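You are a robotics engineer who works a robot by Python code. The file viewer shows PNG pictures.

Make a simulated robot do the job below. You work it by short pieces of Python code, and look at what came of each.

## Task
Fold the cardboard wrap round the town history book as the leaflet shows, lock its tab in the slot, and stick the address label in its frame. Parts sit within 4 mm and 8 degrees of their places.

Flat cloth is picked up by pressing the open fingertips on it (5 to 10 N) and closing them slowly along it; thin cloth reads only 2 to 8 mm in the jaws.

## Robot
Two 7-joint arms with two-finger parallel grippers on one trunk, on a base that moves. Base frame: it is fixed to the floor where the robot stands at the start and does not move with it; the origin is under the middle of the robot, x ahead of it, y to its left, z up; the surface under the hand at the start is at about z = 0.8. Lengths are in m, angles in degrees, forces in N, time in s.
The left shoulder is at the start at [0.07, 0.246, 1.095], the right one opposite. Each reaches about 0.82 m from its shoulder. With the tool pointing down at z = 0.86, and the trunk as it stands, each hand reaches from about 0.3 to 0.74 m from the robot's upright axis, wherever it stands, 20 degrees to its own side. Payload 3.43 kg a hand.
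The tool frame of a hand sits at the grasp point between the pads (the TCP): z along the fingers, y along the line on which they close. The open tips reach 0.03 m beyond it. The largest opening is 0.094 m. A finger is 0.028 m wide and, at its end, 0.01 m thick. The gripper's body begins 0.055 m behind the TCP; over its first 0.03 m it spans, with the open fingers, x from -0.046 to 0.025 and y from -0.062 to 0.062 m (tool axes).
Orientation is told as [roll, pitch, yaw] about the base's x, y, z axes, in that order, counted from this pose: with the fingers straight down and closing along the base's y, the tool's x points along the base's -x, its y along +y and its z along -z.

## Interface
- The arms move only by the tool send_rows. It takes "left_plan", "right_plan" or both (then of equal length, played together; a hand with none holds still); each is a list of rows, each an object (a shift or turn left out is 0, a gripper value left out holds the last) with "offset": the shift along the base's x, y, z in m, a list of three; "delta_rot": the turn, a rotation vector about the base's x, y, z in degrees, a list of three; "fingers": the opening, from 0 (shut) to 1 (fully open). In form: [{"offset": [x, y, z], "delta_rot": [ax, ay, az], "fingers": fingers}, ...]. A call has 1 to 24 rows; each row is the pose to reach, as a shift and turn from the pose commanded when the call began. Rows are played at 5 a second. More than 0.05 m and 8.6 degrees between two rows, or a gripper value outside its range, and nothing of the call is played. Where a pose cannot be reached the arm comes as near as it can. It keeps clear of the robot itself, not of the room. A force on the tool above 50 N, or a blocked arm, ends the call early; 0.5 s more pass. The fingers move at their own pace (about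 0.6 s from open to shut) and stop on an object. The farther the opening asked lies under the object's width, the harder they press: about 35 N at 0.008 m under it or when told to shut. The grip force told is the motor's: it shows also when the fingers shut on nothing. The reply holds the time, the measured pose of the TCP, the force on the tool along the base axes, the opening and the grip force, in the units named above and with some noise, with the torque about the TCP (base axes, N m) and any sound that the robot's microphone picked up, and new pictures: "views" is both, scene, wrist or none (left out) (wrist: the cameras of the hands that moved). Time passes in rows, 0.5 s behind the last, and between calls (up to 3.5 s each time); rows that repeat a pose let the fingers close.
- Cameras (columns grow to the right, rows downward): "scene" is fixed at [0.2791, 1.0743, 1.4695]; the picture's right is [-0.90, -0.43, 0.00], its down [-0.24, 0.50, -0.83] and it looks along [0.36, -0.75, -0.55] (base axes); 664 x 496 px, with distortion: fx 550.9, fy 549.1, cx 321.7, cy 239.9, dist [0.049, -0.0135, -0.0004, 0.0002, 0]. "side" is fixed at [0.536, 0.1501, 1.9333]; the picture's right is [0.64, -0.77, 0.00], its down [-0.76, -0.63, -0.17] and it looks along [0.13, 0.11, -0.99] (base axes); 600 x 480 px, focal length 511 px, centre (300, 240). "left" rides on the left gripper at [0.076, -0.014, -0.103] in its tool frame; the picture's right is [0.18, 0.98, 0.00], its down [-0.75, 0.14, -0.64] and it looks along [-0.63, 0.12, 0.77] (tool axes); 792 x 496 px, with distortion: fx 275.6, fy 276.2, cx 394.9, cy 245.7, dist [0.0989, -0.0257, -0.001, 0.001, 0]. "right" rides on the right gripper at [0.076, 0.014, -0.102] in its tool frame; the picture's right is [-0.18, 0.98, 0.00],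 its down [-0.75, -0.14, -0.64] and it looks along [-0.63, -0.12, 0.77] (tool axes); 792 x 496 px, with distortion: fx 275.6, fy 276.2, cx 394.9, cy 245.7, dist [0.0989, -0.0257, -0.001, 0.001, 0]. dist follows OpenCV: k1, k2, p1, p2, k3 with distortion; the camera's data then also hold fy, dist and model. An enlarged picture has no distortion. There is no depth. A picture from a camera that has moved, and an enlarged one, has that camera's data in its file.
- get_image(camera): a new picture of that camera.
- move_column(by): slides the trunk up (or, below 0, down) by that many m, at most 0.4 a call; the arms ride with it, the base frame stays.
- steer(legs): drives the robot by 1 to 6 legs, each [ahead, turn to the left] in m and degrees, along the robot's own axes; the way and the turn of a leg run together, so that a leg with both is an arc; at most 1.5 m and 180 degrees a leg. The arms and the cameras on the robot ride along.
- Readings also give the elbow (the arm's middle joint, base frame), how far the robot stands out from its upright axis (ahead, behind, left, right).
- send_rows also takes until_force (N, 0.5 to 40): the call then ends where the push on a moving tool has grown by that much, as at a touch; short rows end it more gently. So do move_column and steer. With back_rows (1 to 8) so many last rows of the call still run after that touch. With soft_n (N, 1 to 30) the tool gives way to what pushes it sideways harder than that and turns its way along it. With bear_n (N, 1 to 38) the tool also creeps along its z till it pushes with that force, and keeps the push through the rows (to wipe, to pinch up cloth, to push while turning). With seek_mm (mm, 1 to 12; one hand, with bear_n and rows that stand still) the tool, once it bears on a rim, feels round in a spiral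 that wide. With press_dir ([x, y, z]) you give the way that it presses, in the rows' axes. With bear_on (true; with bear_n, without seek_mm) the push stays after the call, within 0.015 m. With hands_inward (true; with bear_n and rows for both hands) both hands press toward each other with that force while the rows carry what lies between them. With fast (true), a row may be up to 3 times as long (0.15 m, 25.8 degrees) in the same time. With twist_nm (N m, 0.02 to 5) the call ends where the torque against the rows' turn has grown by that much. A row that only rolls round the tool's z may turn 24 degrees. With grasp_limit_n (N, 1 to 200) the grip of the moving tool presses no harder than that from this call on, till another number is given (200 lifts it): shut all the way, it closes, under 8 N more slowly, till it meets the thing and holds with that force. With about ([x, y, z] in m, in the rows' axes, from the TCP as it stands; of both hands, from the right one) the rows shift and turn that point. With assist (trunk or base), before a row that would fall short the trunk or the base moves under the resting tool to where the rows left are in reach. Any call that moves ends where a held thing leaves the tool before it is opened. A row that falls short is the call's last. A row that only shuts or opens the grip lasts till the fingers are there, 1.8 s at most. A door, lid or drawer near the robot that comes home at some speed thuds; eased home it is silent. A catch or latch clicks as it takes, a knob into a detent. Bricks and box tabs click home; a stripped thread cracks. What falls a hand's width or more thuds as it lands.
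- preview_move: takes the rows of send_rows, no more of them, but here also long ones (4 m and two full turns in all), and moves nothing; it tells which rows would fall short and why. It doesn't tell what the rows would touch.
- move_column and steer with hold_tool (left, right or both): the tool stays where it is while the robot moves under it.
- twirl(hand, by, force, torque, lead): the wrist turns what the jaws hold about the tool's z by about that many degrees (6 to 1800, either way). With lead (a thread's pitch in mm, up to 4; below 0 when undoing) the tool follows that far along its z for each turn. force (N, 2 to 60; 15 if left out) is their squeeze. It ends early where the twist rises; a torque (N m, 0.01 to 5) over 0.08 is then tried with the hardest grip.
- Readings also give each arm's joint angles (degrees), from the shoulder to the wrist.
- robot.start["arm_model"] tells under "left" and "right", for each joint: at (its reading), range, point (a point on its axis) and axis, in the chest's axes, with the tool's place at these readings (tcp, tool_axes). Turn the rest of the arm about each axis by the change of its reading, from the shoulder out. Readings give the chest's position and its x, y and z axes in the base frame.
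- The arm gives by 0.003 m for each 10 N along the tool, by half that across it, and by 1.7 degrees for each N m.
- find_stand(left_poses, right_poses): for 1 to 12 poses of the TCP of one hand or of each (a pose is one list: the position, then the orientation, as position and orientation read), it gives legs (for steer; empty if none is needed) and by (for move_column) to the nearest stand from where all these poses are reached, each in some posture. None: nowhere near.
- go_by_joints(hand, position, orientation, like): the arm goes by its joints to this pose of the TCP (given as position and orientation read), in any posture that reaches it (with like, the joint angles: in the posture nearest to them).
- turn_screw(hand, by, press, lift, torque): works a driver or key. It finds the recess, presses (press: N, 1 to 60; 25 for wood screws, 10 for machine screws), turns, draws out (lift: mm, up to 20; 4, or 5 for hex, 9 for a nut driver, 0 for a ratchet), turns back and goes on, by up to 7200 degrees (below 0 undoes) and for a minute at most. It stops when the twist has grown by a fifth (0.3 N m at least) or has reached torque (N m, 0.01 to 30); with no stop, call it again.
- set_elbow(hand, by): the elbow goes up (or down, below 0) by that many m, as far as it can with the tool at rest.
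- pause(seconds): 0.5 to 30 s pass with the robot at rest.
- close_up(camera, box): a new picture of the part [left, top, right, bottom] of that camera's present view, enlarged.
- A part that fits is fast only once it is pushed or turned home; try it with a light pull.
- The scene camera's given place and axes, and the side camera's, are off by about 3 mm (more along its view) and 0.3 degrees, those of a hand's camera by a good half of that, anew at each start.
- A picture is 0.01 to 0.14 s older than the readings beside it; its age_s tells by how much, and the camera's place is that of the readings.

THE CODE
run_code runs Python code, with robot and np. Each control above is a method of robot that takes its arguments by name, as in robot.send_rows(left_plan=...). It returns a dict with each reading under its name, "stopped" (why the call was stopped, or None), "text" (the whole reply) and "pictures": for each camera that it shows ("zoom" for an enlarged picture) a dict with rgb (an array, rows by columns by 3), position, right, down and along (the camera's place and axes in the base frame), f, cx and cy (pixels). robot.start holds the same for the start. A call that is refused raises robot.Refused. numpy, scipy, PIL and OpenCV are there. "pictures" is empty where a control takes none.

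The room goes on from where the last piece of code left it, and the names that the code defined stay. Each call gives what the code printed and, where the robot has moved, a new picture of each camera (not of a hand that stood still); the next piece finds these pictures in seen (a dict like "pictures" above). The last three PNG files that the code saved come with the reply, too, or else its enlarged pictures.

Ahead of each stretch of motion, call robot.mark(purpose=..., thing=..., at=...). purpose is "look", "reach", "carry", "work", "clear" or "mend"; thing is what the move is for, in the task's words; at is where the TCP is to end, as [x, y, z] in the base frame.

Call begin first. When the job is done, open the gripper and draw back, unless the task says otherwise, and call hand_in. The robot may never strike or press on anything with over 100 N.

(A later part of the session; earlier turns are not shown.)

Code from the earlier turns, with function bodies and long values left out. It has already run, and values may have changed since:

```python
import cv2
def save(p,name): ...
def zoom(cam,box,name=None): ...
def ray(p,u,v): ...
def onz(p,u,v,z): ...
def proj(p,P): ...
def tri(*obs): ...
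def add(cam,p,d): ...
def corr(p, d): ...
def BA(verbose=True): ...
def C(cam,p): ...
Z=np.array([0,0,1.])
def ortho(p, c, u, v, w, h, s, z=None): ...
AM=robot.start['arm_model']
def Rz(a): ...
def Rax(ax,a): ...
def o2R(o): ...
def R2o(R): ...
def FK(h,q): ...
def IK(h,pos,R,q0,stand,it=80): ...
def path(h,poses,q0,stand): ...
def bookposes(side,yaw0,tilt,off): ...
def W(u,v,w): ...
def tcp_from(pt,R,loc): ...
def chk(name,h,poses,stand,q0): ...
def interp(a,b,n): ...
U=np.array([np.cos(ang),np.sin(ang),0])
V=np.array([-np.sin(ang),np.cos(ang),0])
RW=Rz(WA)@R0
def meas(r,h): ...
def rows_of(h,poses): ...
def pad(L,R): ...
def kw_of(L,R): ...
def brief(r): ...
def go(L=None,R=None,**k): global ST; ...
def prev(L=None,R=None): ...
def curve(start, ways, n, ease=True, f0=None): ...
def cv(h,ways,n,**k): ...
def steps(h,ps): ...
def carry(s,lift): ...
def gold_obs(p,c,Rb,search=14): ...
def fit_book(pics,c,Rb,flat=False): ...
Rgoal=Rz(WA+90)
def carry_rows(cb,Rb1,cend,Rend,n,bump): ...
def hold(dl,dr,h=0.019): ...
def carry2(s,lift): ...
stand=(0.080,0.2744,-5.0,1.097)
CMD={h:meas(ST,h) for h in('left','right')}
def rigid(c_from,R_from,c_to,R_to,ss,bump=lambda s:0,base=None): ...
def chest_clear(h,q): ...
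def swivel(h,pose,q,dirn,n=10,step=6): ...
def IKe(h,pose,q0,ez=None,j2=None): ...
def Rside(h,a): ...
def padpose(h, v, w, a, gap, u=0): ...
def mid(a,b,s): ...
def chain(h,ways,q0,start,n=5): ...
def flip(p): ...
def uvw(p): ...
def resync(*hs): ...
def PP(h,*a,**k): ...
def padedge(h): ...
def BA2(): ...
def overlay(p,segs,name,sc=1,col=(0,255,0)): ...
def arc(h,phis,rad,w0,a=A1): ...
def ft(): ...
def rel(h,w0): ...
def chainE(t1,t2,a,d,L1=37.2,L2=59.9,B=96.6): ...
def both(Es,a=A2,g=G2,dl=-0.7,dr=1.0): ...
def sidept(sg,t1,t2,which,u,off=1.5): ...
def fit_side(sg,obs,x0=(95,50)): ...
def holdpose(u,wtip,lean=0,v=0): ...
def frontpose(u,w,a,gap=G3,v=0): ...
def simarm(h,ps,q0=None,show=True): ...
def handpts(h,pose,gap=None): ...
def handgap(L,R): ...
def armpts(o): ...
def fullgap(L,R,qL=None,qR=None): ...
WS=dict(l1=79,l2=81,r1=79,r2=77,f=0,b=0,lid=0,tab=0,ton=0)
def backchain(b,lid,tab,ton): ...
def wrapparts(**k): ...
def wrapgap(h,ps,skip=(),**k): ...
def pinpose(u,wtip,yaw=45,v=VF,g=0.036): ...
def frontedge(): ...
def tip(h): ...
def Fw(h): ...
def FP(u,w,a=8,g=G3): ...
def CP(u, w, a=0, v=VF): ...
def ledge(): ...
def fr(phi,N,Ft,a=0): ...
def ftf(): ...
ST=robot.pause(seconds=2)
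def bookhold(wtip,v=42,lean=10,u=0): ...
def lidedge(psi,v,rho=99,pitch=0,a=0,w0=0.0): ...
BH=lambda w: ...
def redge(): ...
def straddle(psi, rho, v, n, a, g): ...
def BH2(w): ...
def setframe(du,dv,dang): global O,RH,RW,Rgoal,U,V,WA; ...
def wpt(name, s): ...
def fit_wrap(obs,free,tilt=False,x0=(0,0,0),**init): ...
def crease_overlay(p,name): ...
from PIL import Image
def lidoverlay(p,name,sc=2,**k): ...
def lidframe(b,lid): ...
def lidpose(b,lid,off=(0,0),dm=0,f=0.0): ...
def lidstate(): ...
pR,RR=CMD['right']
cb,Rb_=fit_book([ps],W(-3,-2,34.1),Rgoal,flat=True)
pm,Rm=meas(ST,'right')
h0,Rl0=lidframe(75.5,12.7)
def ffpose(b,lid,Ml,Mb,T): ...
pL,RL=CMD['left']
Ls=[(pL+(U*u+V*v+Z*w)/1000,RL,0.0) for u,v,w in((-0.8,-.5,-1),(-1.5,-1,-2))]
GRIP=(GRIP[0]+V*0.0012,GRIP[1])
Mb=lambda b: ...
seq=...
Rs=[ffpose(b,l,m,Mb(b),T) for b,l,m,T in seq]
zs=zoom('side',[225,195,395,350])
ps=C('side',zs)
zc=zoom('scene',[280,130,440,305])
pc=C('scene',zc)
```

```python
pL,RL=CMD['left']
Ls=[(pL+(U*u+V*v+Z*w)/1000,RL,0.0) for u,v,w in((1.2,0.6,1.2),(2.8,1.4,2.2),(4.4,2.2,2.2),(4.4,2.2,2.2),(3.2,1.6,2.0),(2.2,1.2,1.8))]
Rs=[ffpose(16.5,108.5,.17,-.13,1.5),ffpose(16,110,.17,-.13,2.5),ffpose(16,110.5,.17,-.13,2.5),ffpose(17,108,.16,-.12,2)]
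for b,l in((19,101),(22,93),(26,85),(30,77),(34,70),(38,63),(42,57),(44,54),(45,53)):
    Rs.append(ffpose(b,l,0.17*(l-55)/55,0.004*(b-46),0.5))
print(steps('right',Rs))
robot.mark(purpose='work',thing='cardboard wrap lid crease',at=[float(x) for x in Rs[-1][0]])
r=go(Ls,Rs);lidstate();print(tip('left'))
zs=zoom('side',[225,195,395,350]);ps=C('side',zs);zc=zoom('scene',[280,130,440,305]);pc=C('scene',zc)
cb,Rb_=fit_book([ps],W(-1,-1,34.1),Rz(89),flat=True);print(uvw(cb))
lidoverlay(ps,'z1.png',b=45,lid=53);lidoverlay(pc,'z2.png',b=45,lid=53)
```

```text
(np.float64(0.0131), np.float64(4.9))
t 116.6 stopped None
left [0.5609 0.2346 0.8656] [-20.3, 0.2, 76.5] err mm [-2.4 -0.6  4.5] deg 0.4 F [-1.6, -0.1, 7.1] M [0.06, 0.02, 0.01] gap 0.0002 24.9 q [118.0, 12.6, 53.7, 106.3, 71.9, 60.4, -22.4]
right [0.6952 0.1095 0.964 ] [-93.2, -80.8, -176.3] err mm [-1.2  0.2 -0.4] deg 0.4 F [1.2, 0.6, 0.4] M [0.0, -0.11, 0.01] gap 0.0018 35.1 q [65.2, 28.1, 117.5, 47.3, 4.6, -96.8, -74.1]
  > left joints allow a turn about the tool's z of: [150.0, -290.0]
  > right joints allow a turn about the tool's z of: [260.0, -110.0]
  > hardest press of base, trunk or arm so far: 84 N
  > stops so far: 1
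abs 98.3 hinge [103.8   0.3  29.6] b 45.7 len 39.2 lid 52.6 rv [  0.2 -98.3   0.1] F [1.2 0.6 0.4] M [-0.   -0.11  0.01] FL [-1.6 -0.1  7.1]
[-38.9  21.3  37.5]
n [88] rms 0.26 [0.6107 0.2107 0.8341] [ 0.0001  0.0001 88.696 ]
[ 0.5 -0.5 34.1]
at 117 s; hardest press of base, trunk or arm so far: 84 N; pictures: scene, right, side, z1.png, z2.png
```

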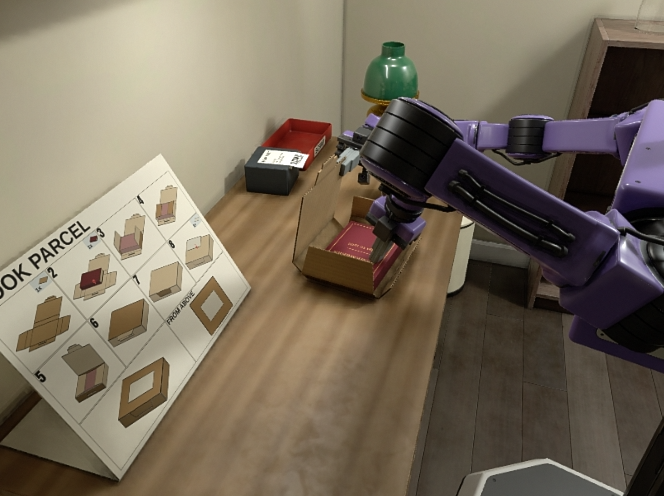

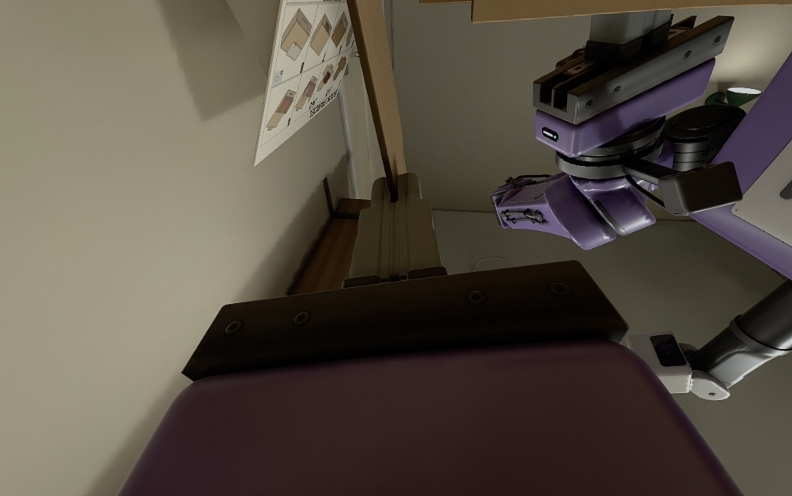

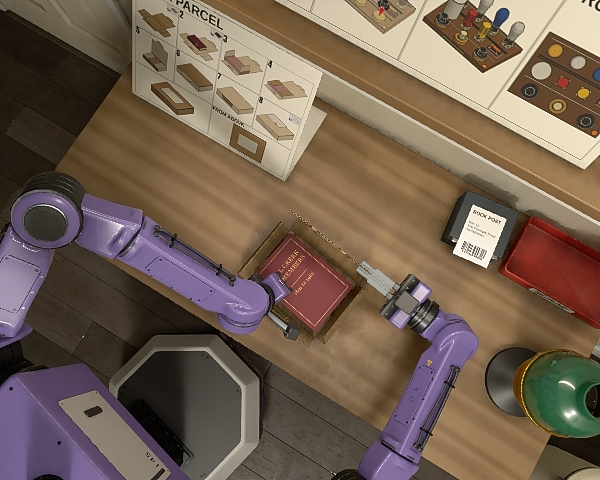

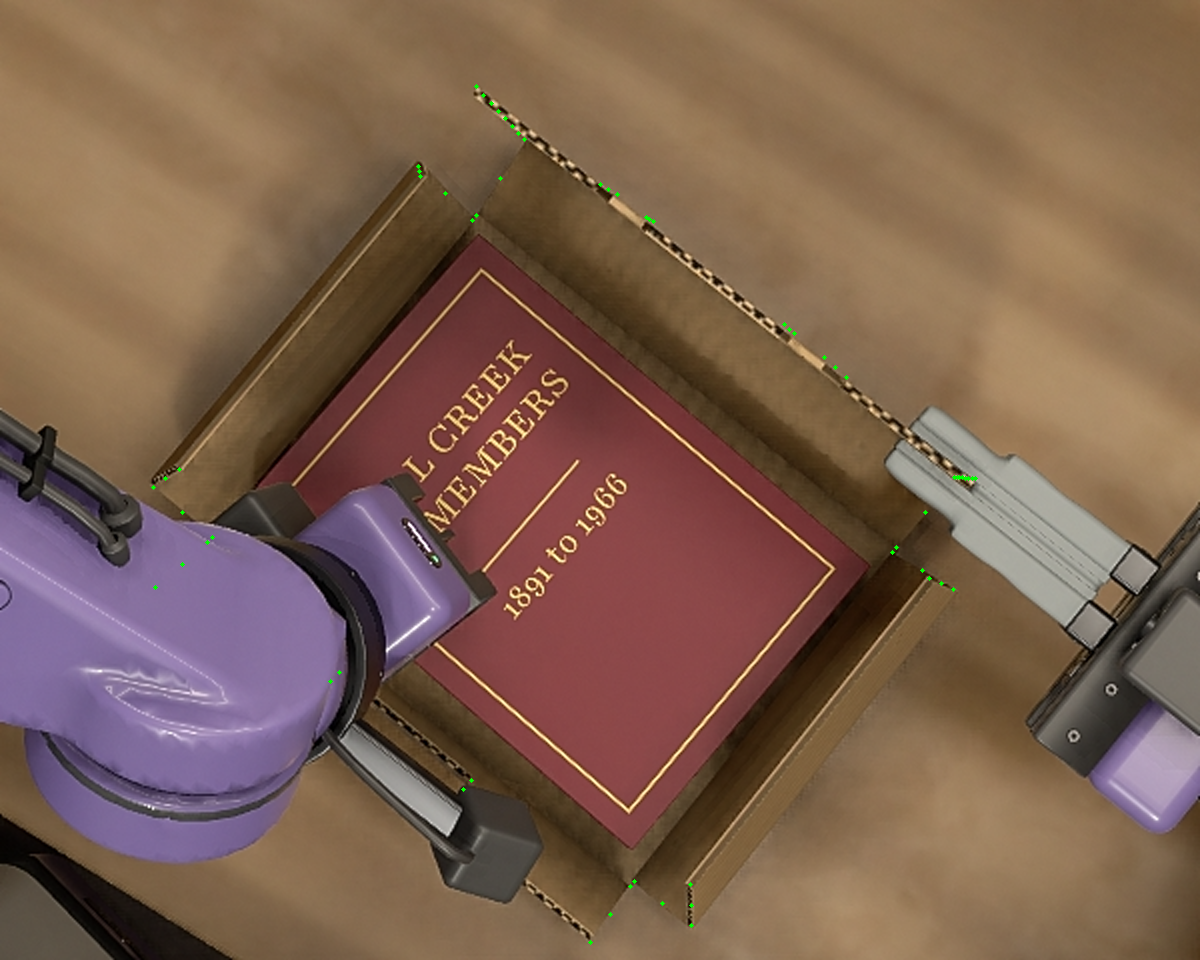

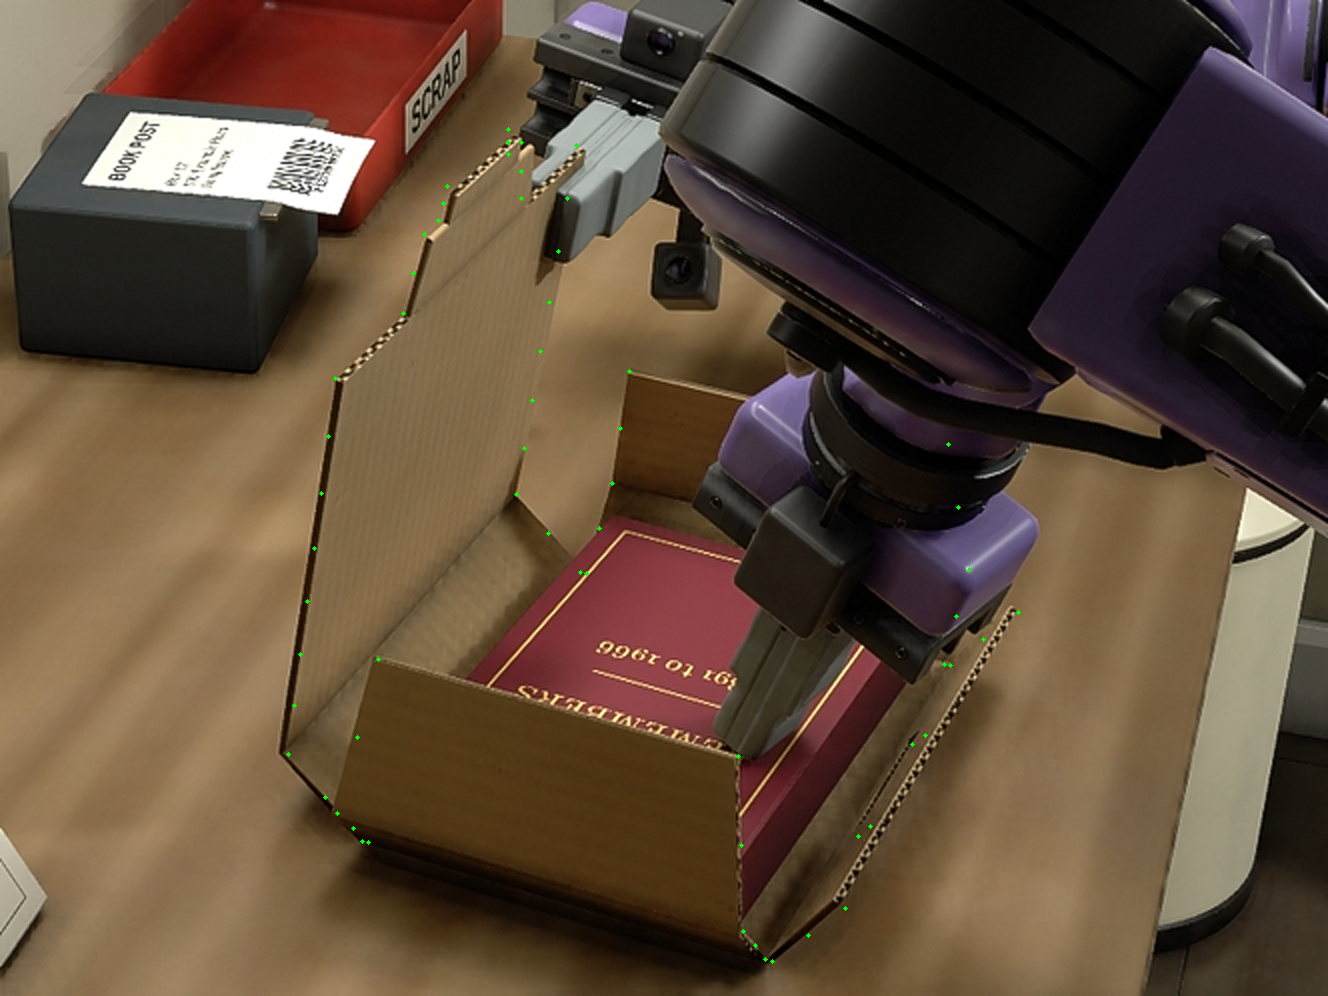

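```python
setframe(0.4,0,0)
def Rp(ab): return Rax(V,-ab)@np.array([-U,Z,V]).T
def pinch(b,lid,s,vtip,g,n=0):
    # pad centre s mm along the lid from its hinge, tips at V=vtip, n towards the inner side
    c=backchain(b,lid,0,0)[1];a=np.radians(b+lid)
    q=c+s*np.array([np.cos(a),np.sin(a)])+n*np.array([-np.sin(a),np.cos(a)])
    return (W(q[0],vtip-30,q[1]),Rp(b+lid),g/94)
def LP(u,w,a,g=40,v=-8):
    # left hand from above, far pad's tip edge at u,w
    R_=Rax(V,-a)@Rz(90)@RW
    return (tcp_from(W(u,v,w),R_,[0,-g/2000,0.03]),R_,g/94)
print(R2o(Rp(98)),ST['right_orientation'])
p0,R0_=CMD['right']
Rs=[(p0+U*0.002,R0_,0.15),(p0+U*0.005+Z*0.001,R0_,0.3)]+curve((p0+U*0.005+Z*0.001,R0_),[pinch(43,47,150,-62,32),pinch(42,45,165,-33,32)],9,f0=0.3)
pL,RL=CMD['left']
Ls=cv('left',[(pL+Z*0.012,RL,0.0),(pL+Z*0.08-U*0.005,RL,0.2),LP(40,235,15),LP(128,256,10)],11)
print(steps('left',Ls),steps('right',Rs))
for b,l in((45,54),(42,45),(40,40)):
    wrapgap('left',Ls,b=b,lid=l)
fullgap(Ls,Rs);prev(Ls,Rs)
print([uvw(p[0]) for p in Ls])
# shelf edge
r1=robot.get_image(camera='right');pr=C('right',r1['pictures']['right']);save(r1['pictures']['right'],'s1.png')
```

```text
[ -90.      -82.     -179.4116] [-93.2, -80.8, -176.3]
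(np.float64(0.0363), np.float64(3.4)) (np.float64(0.0112), np.float64(1.9))
left bo14 bo45 lf68 to79 to70 to51 to31 to23 to31 to25 to24
left bo14 bo45 lf68 lf87 li110 to92 to71 to52 to35 to32 to34
left bo14 bo45 lf68 lf87 lf115 ta114 to96 to76 to54 to41 to38
left chest 0.01 err 0.0001 [117. -13.  56.  27.  95. 109. -85.] elbow [0.42 0.4  1.21] wrist [0.68 0.2  1.27]
right chest 0.061 err 0.0002 [ 72.  19. 114.  36.   6. -98. -60.] elbow [ 0.39 -0.07  1.02] wrist [ 0.73 -0.04  0.99]
gap [106, 103, 113, 112, 95, 78, 68, 61, 55, 46, 41]
every row is in reach
[array([-47.1,  24.5,  80.3]), array([-50. ,  24.5, 112.8]), array([-51.9,  24.4, 143.8]), array([-45.9,  19.4, 175.4]), array([-32. ,   9.2, 207.3]), array([-13. ,  -1.4, 235.4]), array([  8. ,  -7.7, 255.6]), array([ 31.4,  -8.2, 267.7]), array([ 62. ,  -8.3, 277.2]), array([ 88.3,  -8.2, 281.4]), array([103.1,  -8. , 282.1])]
at 117 s; hardest press of base, trunk or arm so far: 84 N; pictures: scene, side, s1.png
```

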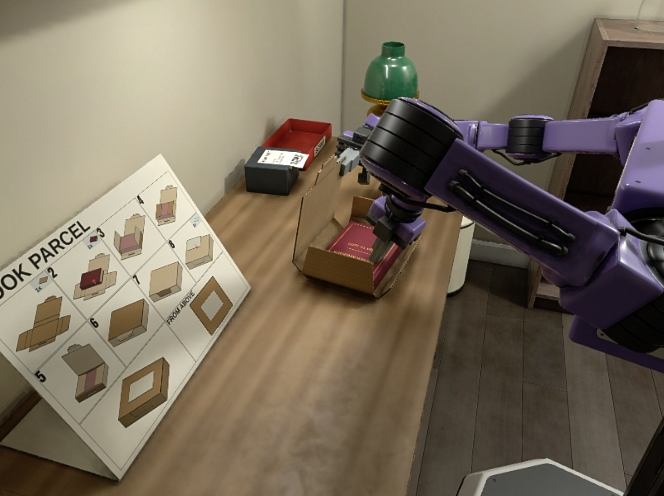

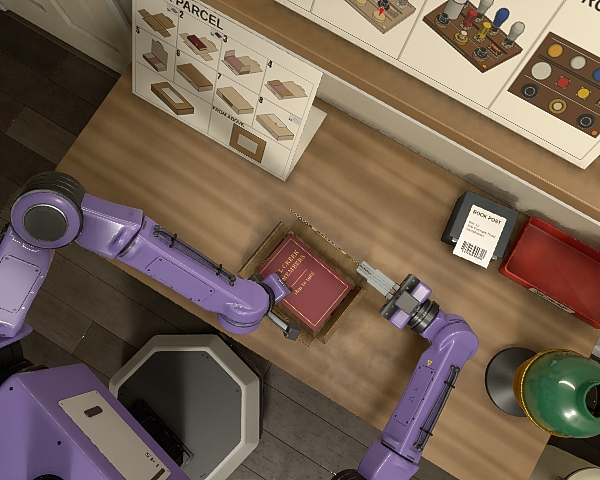

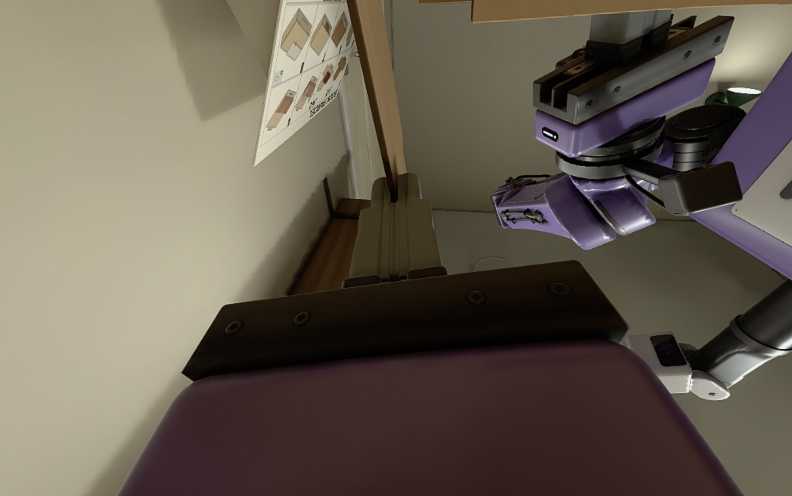

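```python
print(AM['left']['range'],ST['text'][-900:])
def tonpose(b,lid,th,a,s=8.3,e=0,g=40,v=-8):
    c=backchain(b,lid,0,0)[3];ph=np.radians(b+lid+th);t=np.array([np.cos(ph),np.sin(ph)]);n=np.array([-np.sin(ph),np.cos(ph)])
    q=c+s*t+(e-1.5)*n;return LP(q[0],q[1],a,g,v)
for b,l,a0,a1 in((42,45,25,78),(42,45,35,78),(45,52,30,88),(45,52,40,88),(47,58,45,95)):
    c=backchain(b,l,0,0)[4]
    Ls=cv('left',[(pL+Z*0.08-U*0.005,RL,0.2),LP(c[0]-40,c[1]+15,a0),LP(c[0]+12,c[1]+25,a0)],12)
    Ls+=[tonpose(b,l,th,a0+(a1-a0)*max(0,th-40)/125) for th in range(0,166,15)]
    o=path('left',[p[:2] for p in Ls],ST['left_joint angles'],stand)
    print(b,l,a0,a1,np.round(c))
    for i in(11,12,16,20,23): print('   ',np.round(o[i][0]),chest_clear('left',o[i][0]),round(o[i][1],4),'elbow',np.round(o[i][2][3],2),'wrist',np.round(o[i][2][5],2))
    o=simarm('right',curve(CMD['right'],[pinch(b,l,165,-32,3)],5))
```

```text
[[-66.0, 170.0], [-23.0, 147.0], [-147.0, 147.0], [2.0, 144.0], [-164.0, 164.0], [-164.0, 164.0], [-172.0, 172.0]] ger_gap: 0.0002
left_gripper_force: 24.9
left_joint angles: [118.0, 12.6, 53.7, 106.3, 71.9, 60.4, -22.4]
left_elbow: [0.4355, 0.5322, 1.218]
right_position: [0.6952, 0.1095, 0.964]
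right_orientation: [-93.2, -80.8, -176.3]
right_ft_force: [1.2, 0.6, 0.4]
right_moment: [0.0, -0.11, 0.01]
right_finger_gap: 0.0018
right_gripper_force: 35.1
right_joint angles: [65.2, 28.1, 117.5, 47.3, 4.6, -96.8, -74.1]
right_elbow: [0.3646, -0.1132, 1.0012]
left joints allow a turn about the tool's z of: [150.0, -290.0]
right joints allow a turn about the tool's z of: [260.0, -110.0]
trunk travel left (down, up): [-0.677, 0.163]
robot x, y, heading: [0.0748, 0.2734, -5.0]
stands out: [0.704, 0.272, 0.353, 0.431]
chest position: [0.0797, 0.2754, 1.0978]
chest axes: [[0.9961, -0.0878, 0.0006], [0.0878, 0.9961, -0.0001], [-0.0006, 0.0001, 1.0]]
hardest press of base, trunk or arm so far: 84 N
stops so far: 1
42 45 25 78 [116. 222.]
    [124.  -1.  59.  60.  89.  84. -55.] 0.027 0.0 elbow [0.42 0.46 1.25] wrist [0.63 0.2  1.24]
    [124.   1.  59.  66.  88.  81. -49.] 0.03 0.0 elbow [0.42 0.47 1.24] wrist [0.62 0.2  1.21]
    [127.   3.  57.  78.  80.  73. -35.] 0.032 0.0001 elbow [0.41 0.48 1.26] wrist [0.58 0.2  1.19]
    [133.  -3.  47.  95.  50.  65.   6.] 0.021 0.0 elbow [0.39 0.46 1.28] wrist [0.52 0.2  1.1 ]
    [131. -13.  38.  97.  26.  77.  27.] 0.007 0.0 elbow [0.39 0.41 1.26] wrist [0.5  0.2  1.03]
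right chest 0.061 err 0.0002 [ 72.  19. 114.  36.   6. -97. -60.] elbow [ 0.39 -0.07  1.02] wrist [ 0.73 -0.04  0.99]
42 45 35 78 [116. 222.]
    [127.   2.  58.  72.  81.  75. -40.] 0.031 0.0 elbow [0.41 0.48 1.26] wrist [0.6  0.2  1.22]
    [126.   3.  57.  77.  78.  73. -34.] 0.032 0.0 elbow [0.41 0.48 1.26] wrist [0.59 0.2  1.19]
    [129.   3.  55.  85.  71.  69. -22.] 0.031 0.0 elbow [0.41 0.48 1.27] wrist [0.56 0.2  1.17]
    [133.  -3.  46.  96.  44.  68.  10.] 0.02 0.0 elbow [0.39 0.46 1.28] wrist [0.51 0.2  1.09]
    [131. -12.  39.  97.  25.  77.  26.] 0.009 0.0 elbow [0.39 0.42 1.26] wrist [0.5  0.2  1.03]
right chest 0.061 err 0.0002 [ 72.  19. 114.  36.   6. -97. -60.] elbow [ 0.39 -0.07  1.02] wrist [ 0.73 -0.04  0.99]
45 52 30 88 [ 81. 222.]
    [130.   4.  60.  77.  84.  79. -41.] 0.032 0.0 elbow [0.4  0.49 1.27] wrist [0.58 0.2  1.23]
    [129.   5.  59.  81.  82.  76. -36.] 0.033 0.0 elbow [0.41 0.49 1.27] wrist [0.57 0.2  1.2 ]
    [132.   4.  57.  91.  73.  71. -21.] 0.032 0.0001 elbow [0.4  0.49 1.28] wrist [0.53 0.2  1.17]
    [136.  -7.  45. 103.  39.  73.  19.] 0.013 0.0 elbow [0.38 0.44 1.29] wrist [0.48 0.2  1.07]
    [132. -19.  36. 101.  17.  91.  32.] -0.003 0.0 elbow [0.38 0.38 1.26] wrist [0.47 0.2  0.99]
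right chest 0.071 err 0.0002 [ 67.  28. 116.  54.   1. -88. -71.] elbow [ 0.37 -0.11  1.01] wrist [ 0.7  -0.04  0.99]
45 52 40 88 [ 81. 222.]
    [132.   5.  58.  86.  74.  73. -27.] 0.031 0.0 elbow [0.4  0.49 1.28] wrist [0.55 0.2  1.2 ]
    [131.   5.  57.  89.  72.  71. -21.] 0.032 0.0 elbow [0.4  0.49 1.28] wrist [0.54 0.2  1.18]
    [134.   3.  54.  96.  63.  69.  -9.] 0.029 0.0 elbow [0.39 0.49 1.29] wrist [0.51 0.2  1.15]
    [136.  -8.  44. 103.  34.  76.  21.] 0.011 0.0 elbow [0.38 0.43 1.29] wrist [0.47 0.2  1.06]
    [131. -19.  36. 101.  16.  91.  31.] -0.002 0.0 elbow [0.38 0.39 1.26] wrist [0.47 0.2  0.99]
right chest 0.071 err 0.0002 [ 67.  28. 116.  54.   1. -88. -71.] elbow [ 0.37 -0.11  1.01] wrist [ 0.7  -0.04  0.99]
47 58 45 95 [ 54. 218.]
    [136.   5.  57.  95.  68.  72. -15.] 0.03 0.0 elbow [0.38 0.49 1.29] wrist [0.51 0.2  1.18]
    [135.   4.  56.  98.  65.  71. -10.] 0.03 0.0 elbow [0.39 0.49 1.29] wrist [0.5  0.2  1.16]
    [137.   1.  53. 104.  55.  71.   3.] 0.024 0.0 elbow [0.38 0.48 1.3 ] wrist [0.47 0.2  1.13]
    [137. -13.  43. 108.  27.  84.  28.] 0.002 0.0 elbow [0.37 0.41 1.29] wrist [0.44 0.2  1.03]
    [129. -22.  35. 102.   7. 105.  30.] -0.006 0.0002 elbow [0.38 0.37 1.24] wrist [0.45 0.2  0.96]
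right chest 0.071 err 0.0 [ 64.  33. 118.  64.  -2. -83. -80.] elbow [ 0.35 -0.13  0.99] wrist [ 0.67 -0.04  0.99]
at 117 s; hardest press of base, trunk or arm so far: 84 N; pictures: none, as the robot has not moved
```

```python
Ls=cv('left',[(pL+Z*0.012,RL,0.0),(pL+Z*0.08-U*0.008,RL,0.2),LP(45,238,27),LP(116,264,30)],11)
p0,R0_=CMD['right']
Rs=[(p0+U*0.002,R0_,0.15),(p0+U*0.005+Z*0.001,R0_,0.3)]+curve((p0+U*0.005+Z*0.001,R0_),[pinch(43,47,150,-62,32),pinch(42,45,165,-33,32)],9,f0=0.3)
print(steps('left',Ls),steps('right',Rs))
for b,l in((45,54),(42,45),(40,40)):
    wrapgap('left',Ls,b=b,lid=l)
fullgap(Ls,Rs)
robot.mark(purpose='reach',thing='cardboard wrap tab',at=[float(x) for x in Rs[-1][0]])
r=go(Ls,Rs)
zs=zoom('side',[245,170,415,325]);ps=C('side',zs);zc=zoom('scene',[280,110,440,305]);pc=C('scene',zc)
lidoverlay(ps,'z1.png',b=42,lid=45);lidoverlay(pc,'z2.png',b=42,lid=45)
```

```text
(np.float64(0.0337), np.float64(3.4)) (np.float64(0.0112), np.float64(1.9))
left bo13 bo42 lf67 lf80 to79 to58 to35 to27 to32 to19 to16
left bo13 bo42 lf67 lf80 lf104 ta97 to76 to59 to45 to40 to39
left bo13 bo42 lf67 lf80 lf104 ta118 to101 to83 to65 to54 to50
left chest 0.029 err 0.0 [128.   2.  60.  69.  86.  81. -47.] elbow [0.41 0.48 1.27] wrist [0.6  0.2  1.24]
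right chest 0.061 err 0.0002 [ 72.  19. 114.  36.   6. -98. -60.] elbow [ 0.39 -0.07  1.02] wrist [ 0.73 -0.04  0.99]
gap [106, 104, 114, 118, 102, 82, 69, 64, 58, 43, 36]
t 119.5 stopped None
left [0.6933 0.2032 1.0819] [-30.1, 0.0, 90.4] err mm [-1.  -0.9  1.9] deg 0.2 F [-1.0, 0.4, -0.5] M [0.03, -0.03, 0.0] gap 0.04 0.0 q [128.1, 2.2, 60.8, 69.3, 84.4, 81.6, -47.1]
right [0.7267 0.1482 0.9928] [93.0, -86.9, -2.2] err mm [ 0.6 -1.2 -0.4] deg 0.3 F [-0.1, 1.1, -0.2] M [0.0, -0.04, 0.01] gap 0.0319 0.0 q [72.6, 18.5, 113.4, 35.3, 6.8, -97.9, -60.7]
  > left joints allow a turn about the tool's z of: [120.0, -220.0]
  > right joints allow a turn about the tool's z of: [240.0, -120.0]
  > hardest press of base, trunk or arm so far: 84 N
  > stops so far: 1
at 120 s; hardest press of base, trunk or arm so far: 84 N; pictures: scene, right, left, side, z1.png, z2.png
```

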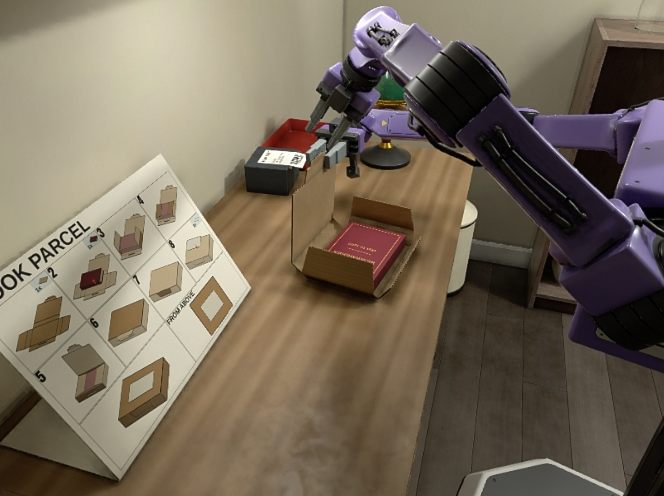

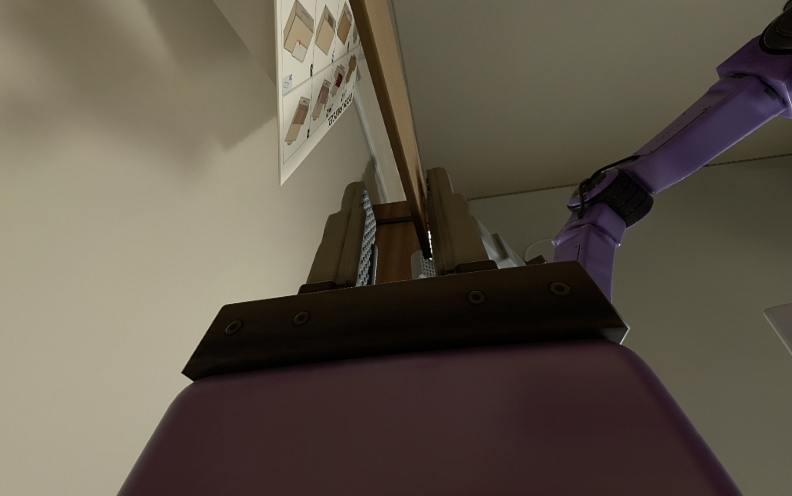

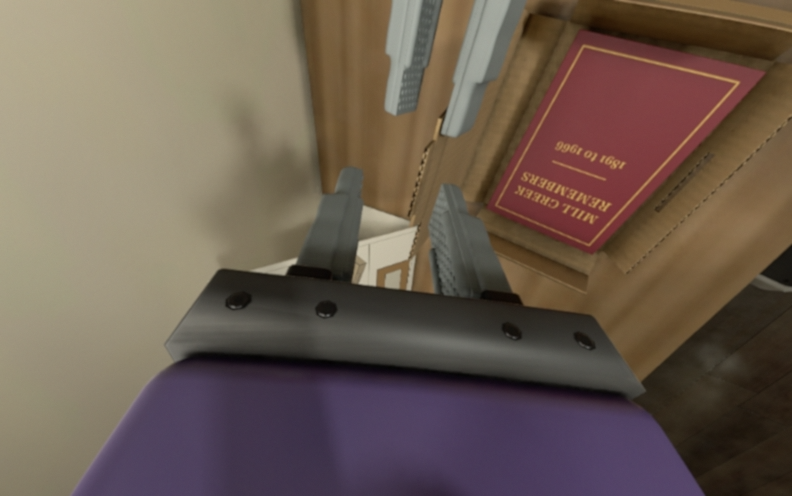

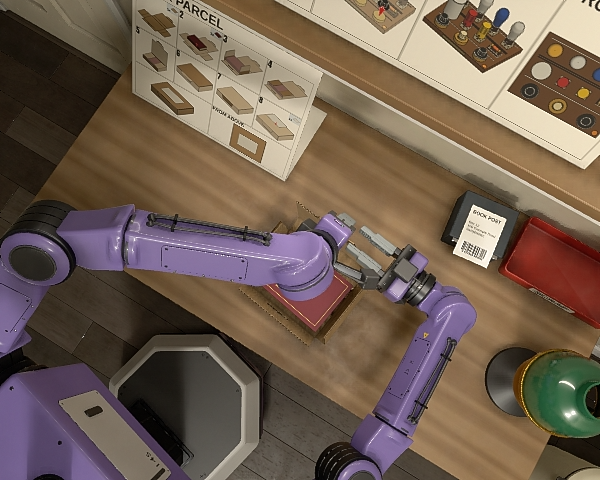

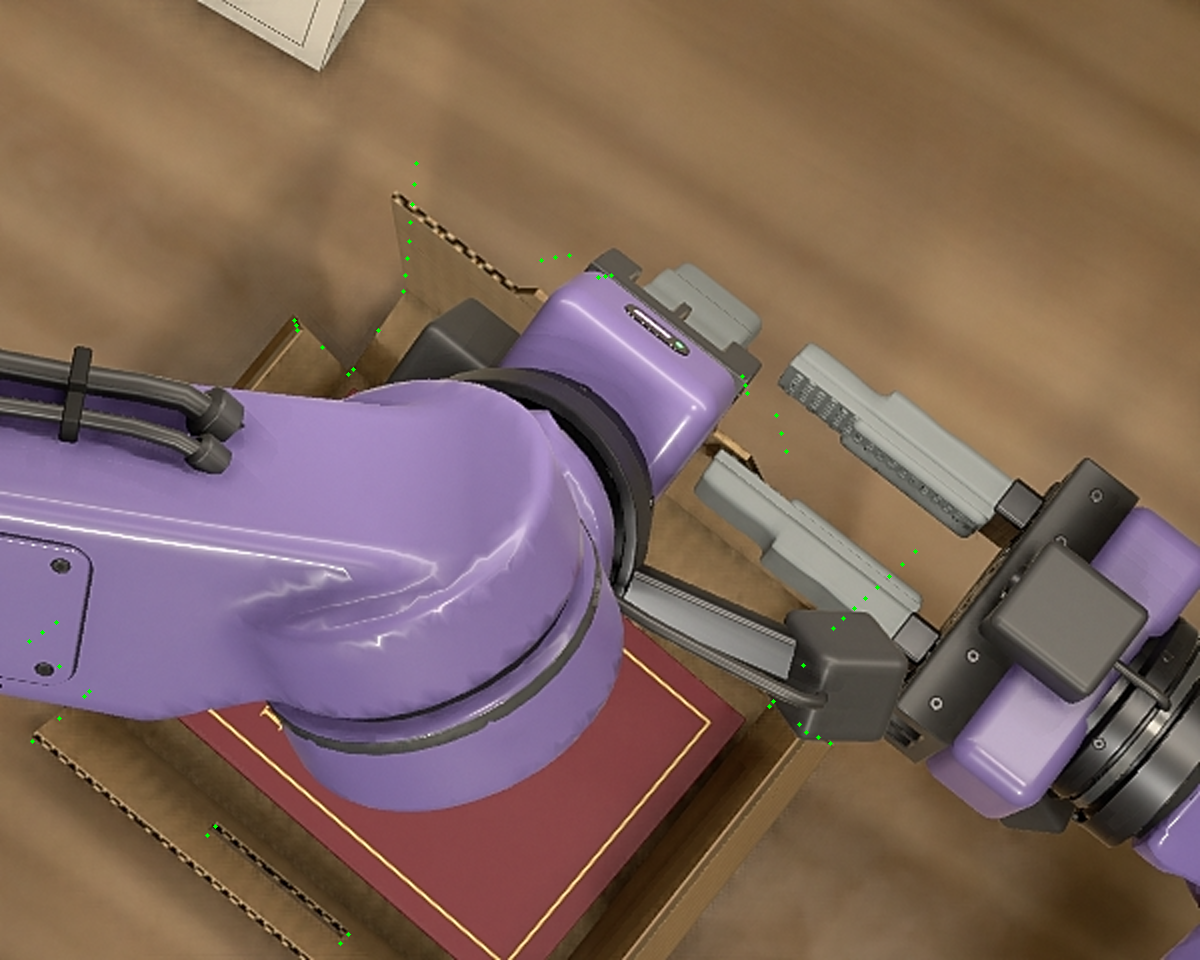

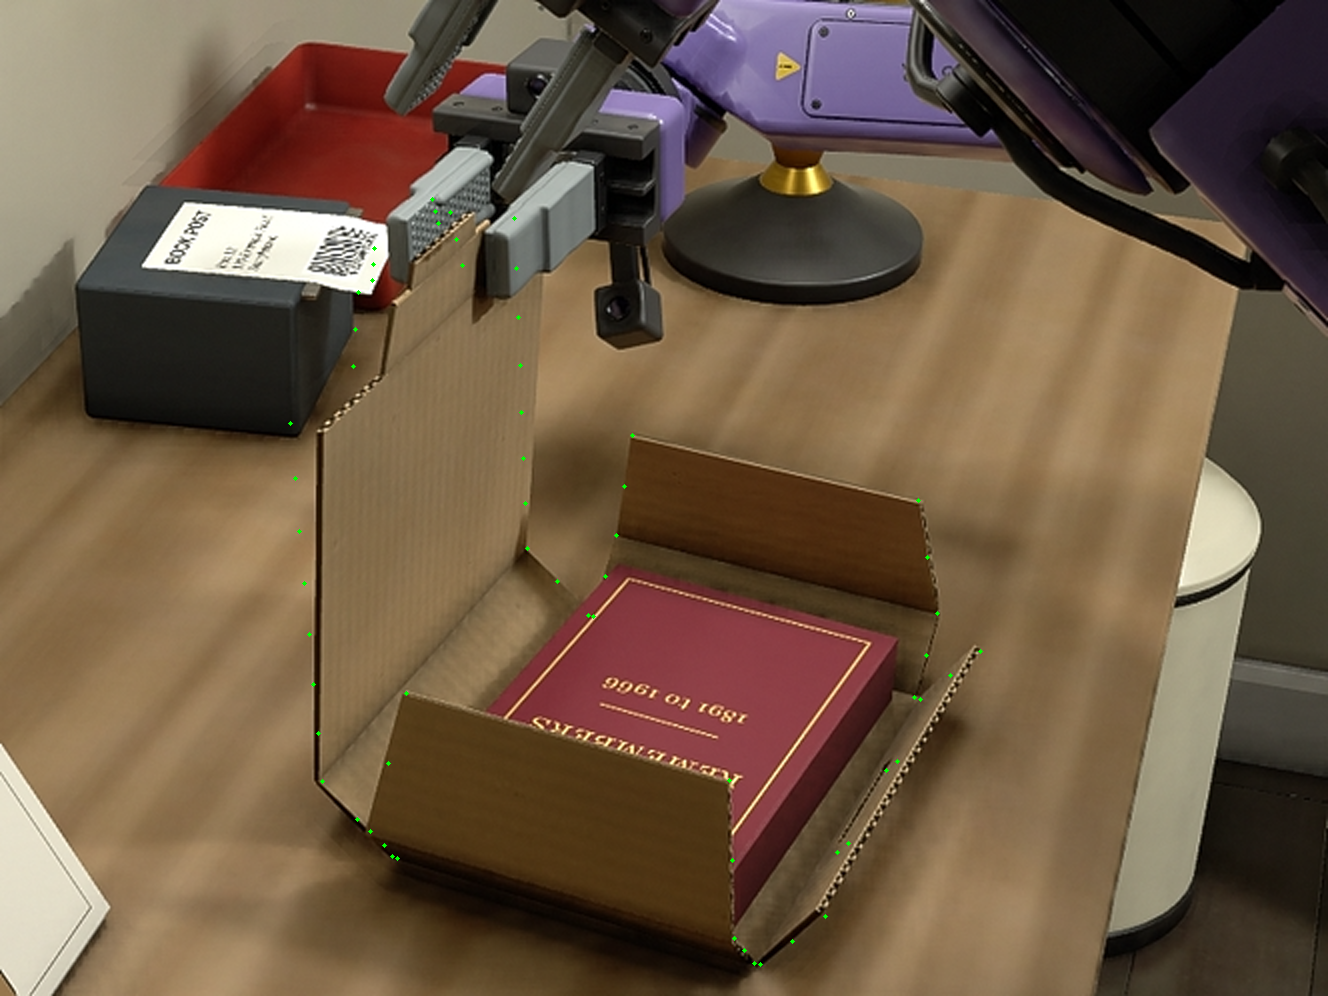

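```python
def fingerpts(h,r=None):
    r=r or ST;pm,Rm=meas(r,h);g=r[h+'_finger_gap'];return [[pm+Rm@np.array([x,s*(g/2+t),0.03]) for x in(-0.014,0.014) for t in(0,0.01)] for s in(1,-1)]
def taboverlay(p,name,sc=2,**k):
    s=dict(WS,**k);im=cv2.resize(p['rgb'],None,fx=sc,fy=sc,interpolation=cv2.INTER_CUBIC)
    def dot(P,col):
        for q in proj(p,np.array(P)):
            if np.all(np.abs(q)<5000): cv2.circle(im,(int(round((q[0]+.5)*sc-.5)),int(round((q[1]+.5)*sc-.5))),2,col,-1)
    dot([W(*wpt('b_%s_%s'%(n,sd),s)) for n in('root','hinge','end','tab0','tab','ton0','ton') for sd in 'LR'],(0,255,0))
    for h,col in(('left',(255,0,0)),('right',(0,128,255))):
        for f in fingerpts(h): dot(f,col)
    Image.fromarray(im).save(name)
zl=zoom('left',[330,70,510,230]);pl=C('left',zl);zc=zoom('scene',[290,120,360,195]);pc=C('scene',zc)
taboverlay(pl,'z1.png',b=41,lid=50.3);taboverlay(pc,'z2.png',b=41,lid=50.3)
print(tip('right'))
```

```text
[115.4 -34.2 192.9]
at 120 s; hardest press of base, trunk or arm so far: 84 N; pictures: z1.png, z2.png
```

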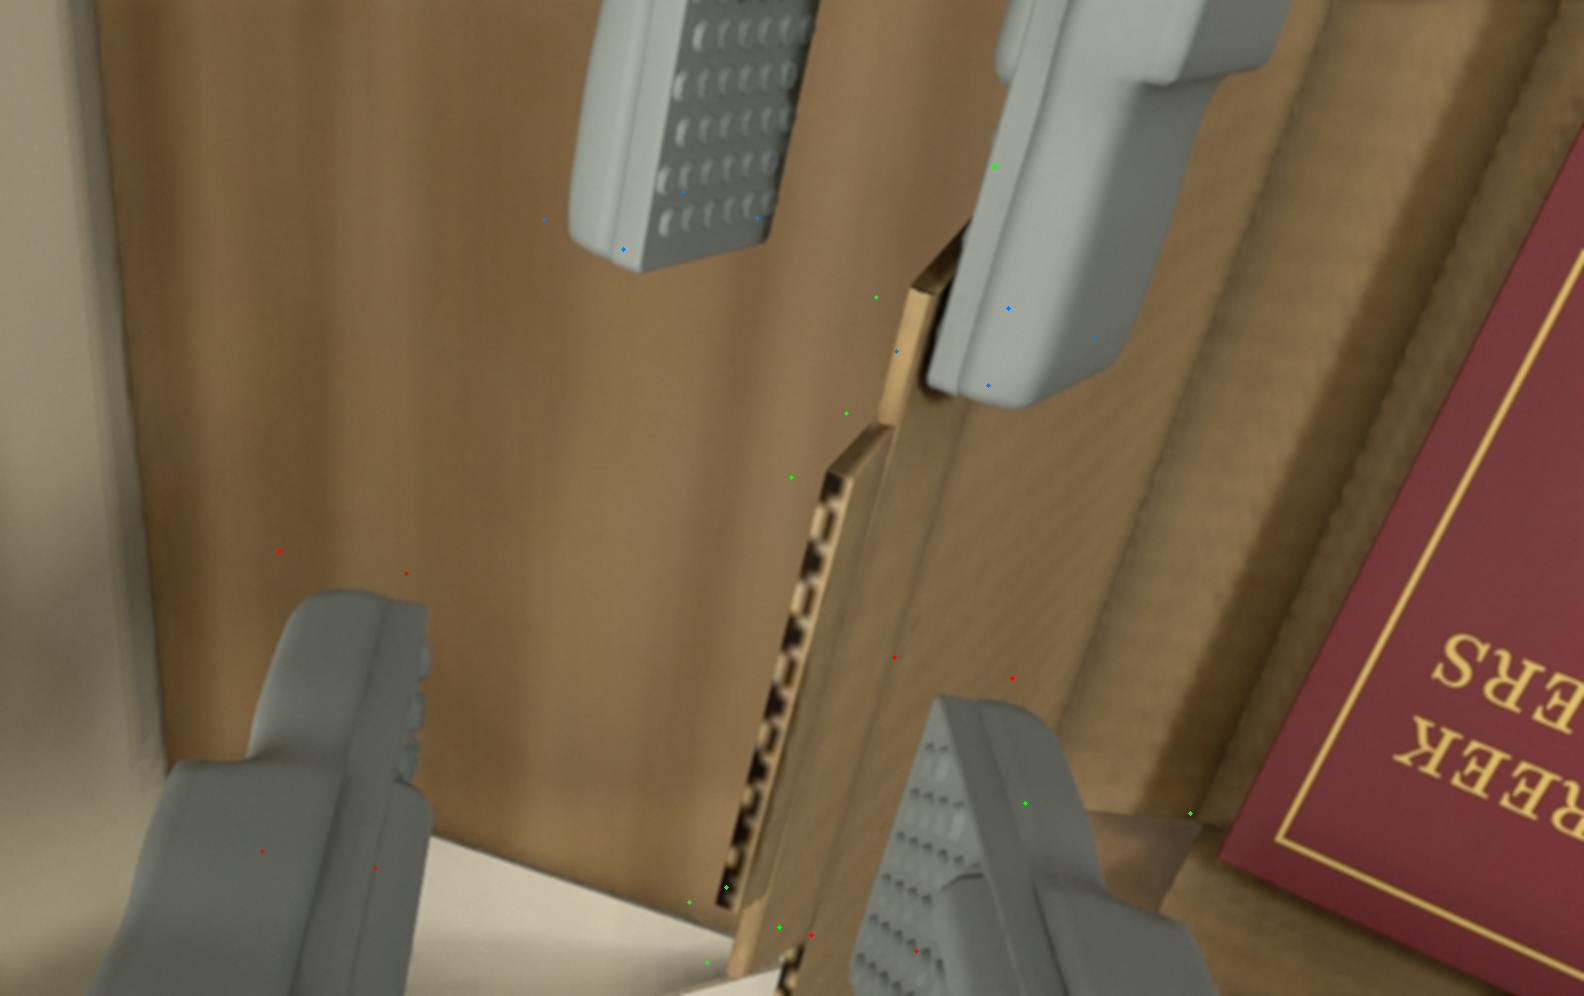

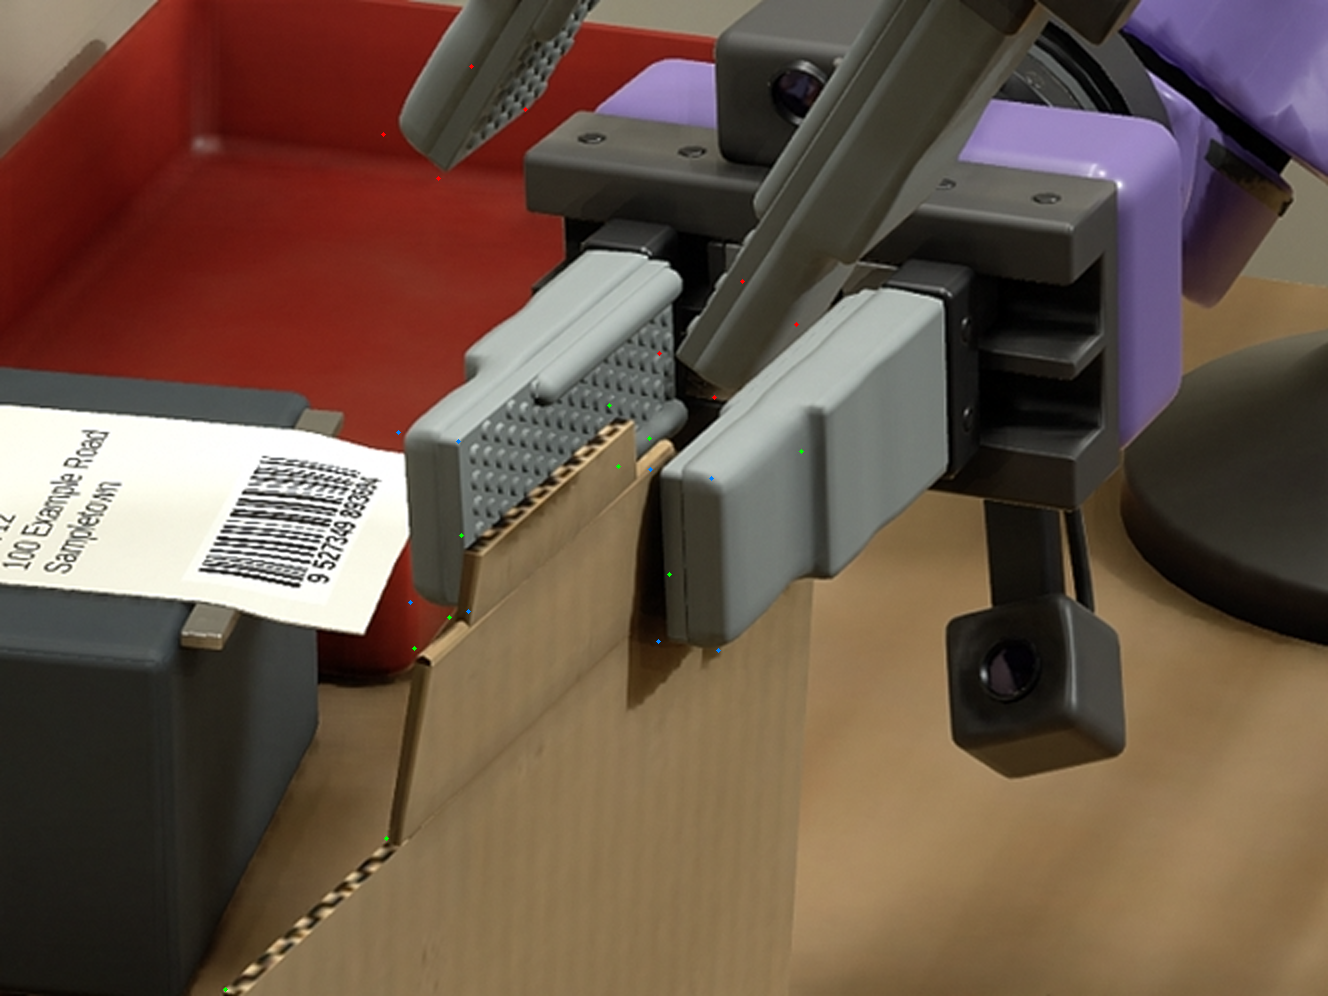

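```python
p0,R0_=CMD['right']
Rs=[(p0-Z*0.0005,R0_,0.15),(p0-Z*0.001,R0_,0.0)]
Ls=cv('left',[tonpose(41,46,0,30,s=17,e=-9)],5)
fullgap(Ls,Rs)
robot.mark(purpose='reach',thing='cardboard wrap tab',at=[float(x) for x in Ls[-1][0]])
r=go(Ls,Rs)
zl=zoom('left',[310,100,490,260]);pl=C('left',zl);zc=zoom('scene',[285,125,355,190]);pc=C('scene',zc)
taboverlay(pl,'z1.png',b=40,lid=47);taboverlay(pc,'z2.png',b=40,lid=47)
print(tip('right'),Fw('right'),Fw('left'))
```

```text
left chest 0.03 err 0.0001 [124.   2.  59.  69.  83.  78. -45.] elbow [0.42 0.47 1.25] wrist [0.61 0.2  1.21]
right chest 0.061 err 0.0 [ 73.  19. 113.  36.   7. -98. -61.] elbow [ 0.39 -0.07  1.02] wrist [ 0.73 -0.04  0.99]
gap [35, 30, 22, 18, 16]
t 121.1 stopped None
left [0.7043 0.2039 1.0439] [-30.1, 0.1, 90.5] err mm [-1.6 -0.3  1.4] deg 0.2 F [0.5, 0.9, 0.1] M [0.02, 0.0, 0.03] gap 0.04 0.2 q [124.0, 1.9, 59.5, 69.2, 82.6, 77.8, -44.2]
right [0.727  0.1493 0.9923] [92.7, -87.0, -2.3] err mm [ 0.9 -0.1  0.1] deg 0.2 F [-0.5, 0.6, 1.3] M [-0.03, 0.0, 0.05] gap 0.006 35.6 q [72.6, 18.3, 113.4, 34.8, 6.8, -98.1, -60.9]
  > left joints allow a turn about the tool's z of: [120.0, -220.0]
  > right joints allow a turn about the tool's z of: [240.0, -120.0]
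  > hardest press of base, trunk or arm so far: 84 N
  > stops so far: 1
[115.9 -33.1 192.4] [-0.5  0.6  1.3] [0.5 0.9 0.1]
at 121 s; hardest press of base, trunk or arm so far: 84 N; pictures: scene, right, left, side, z1.png, z2.png
```

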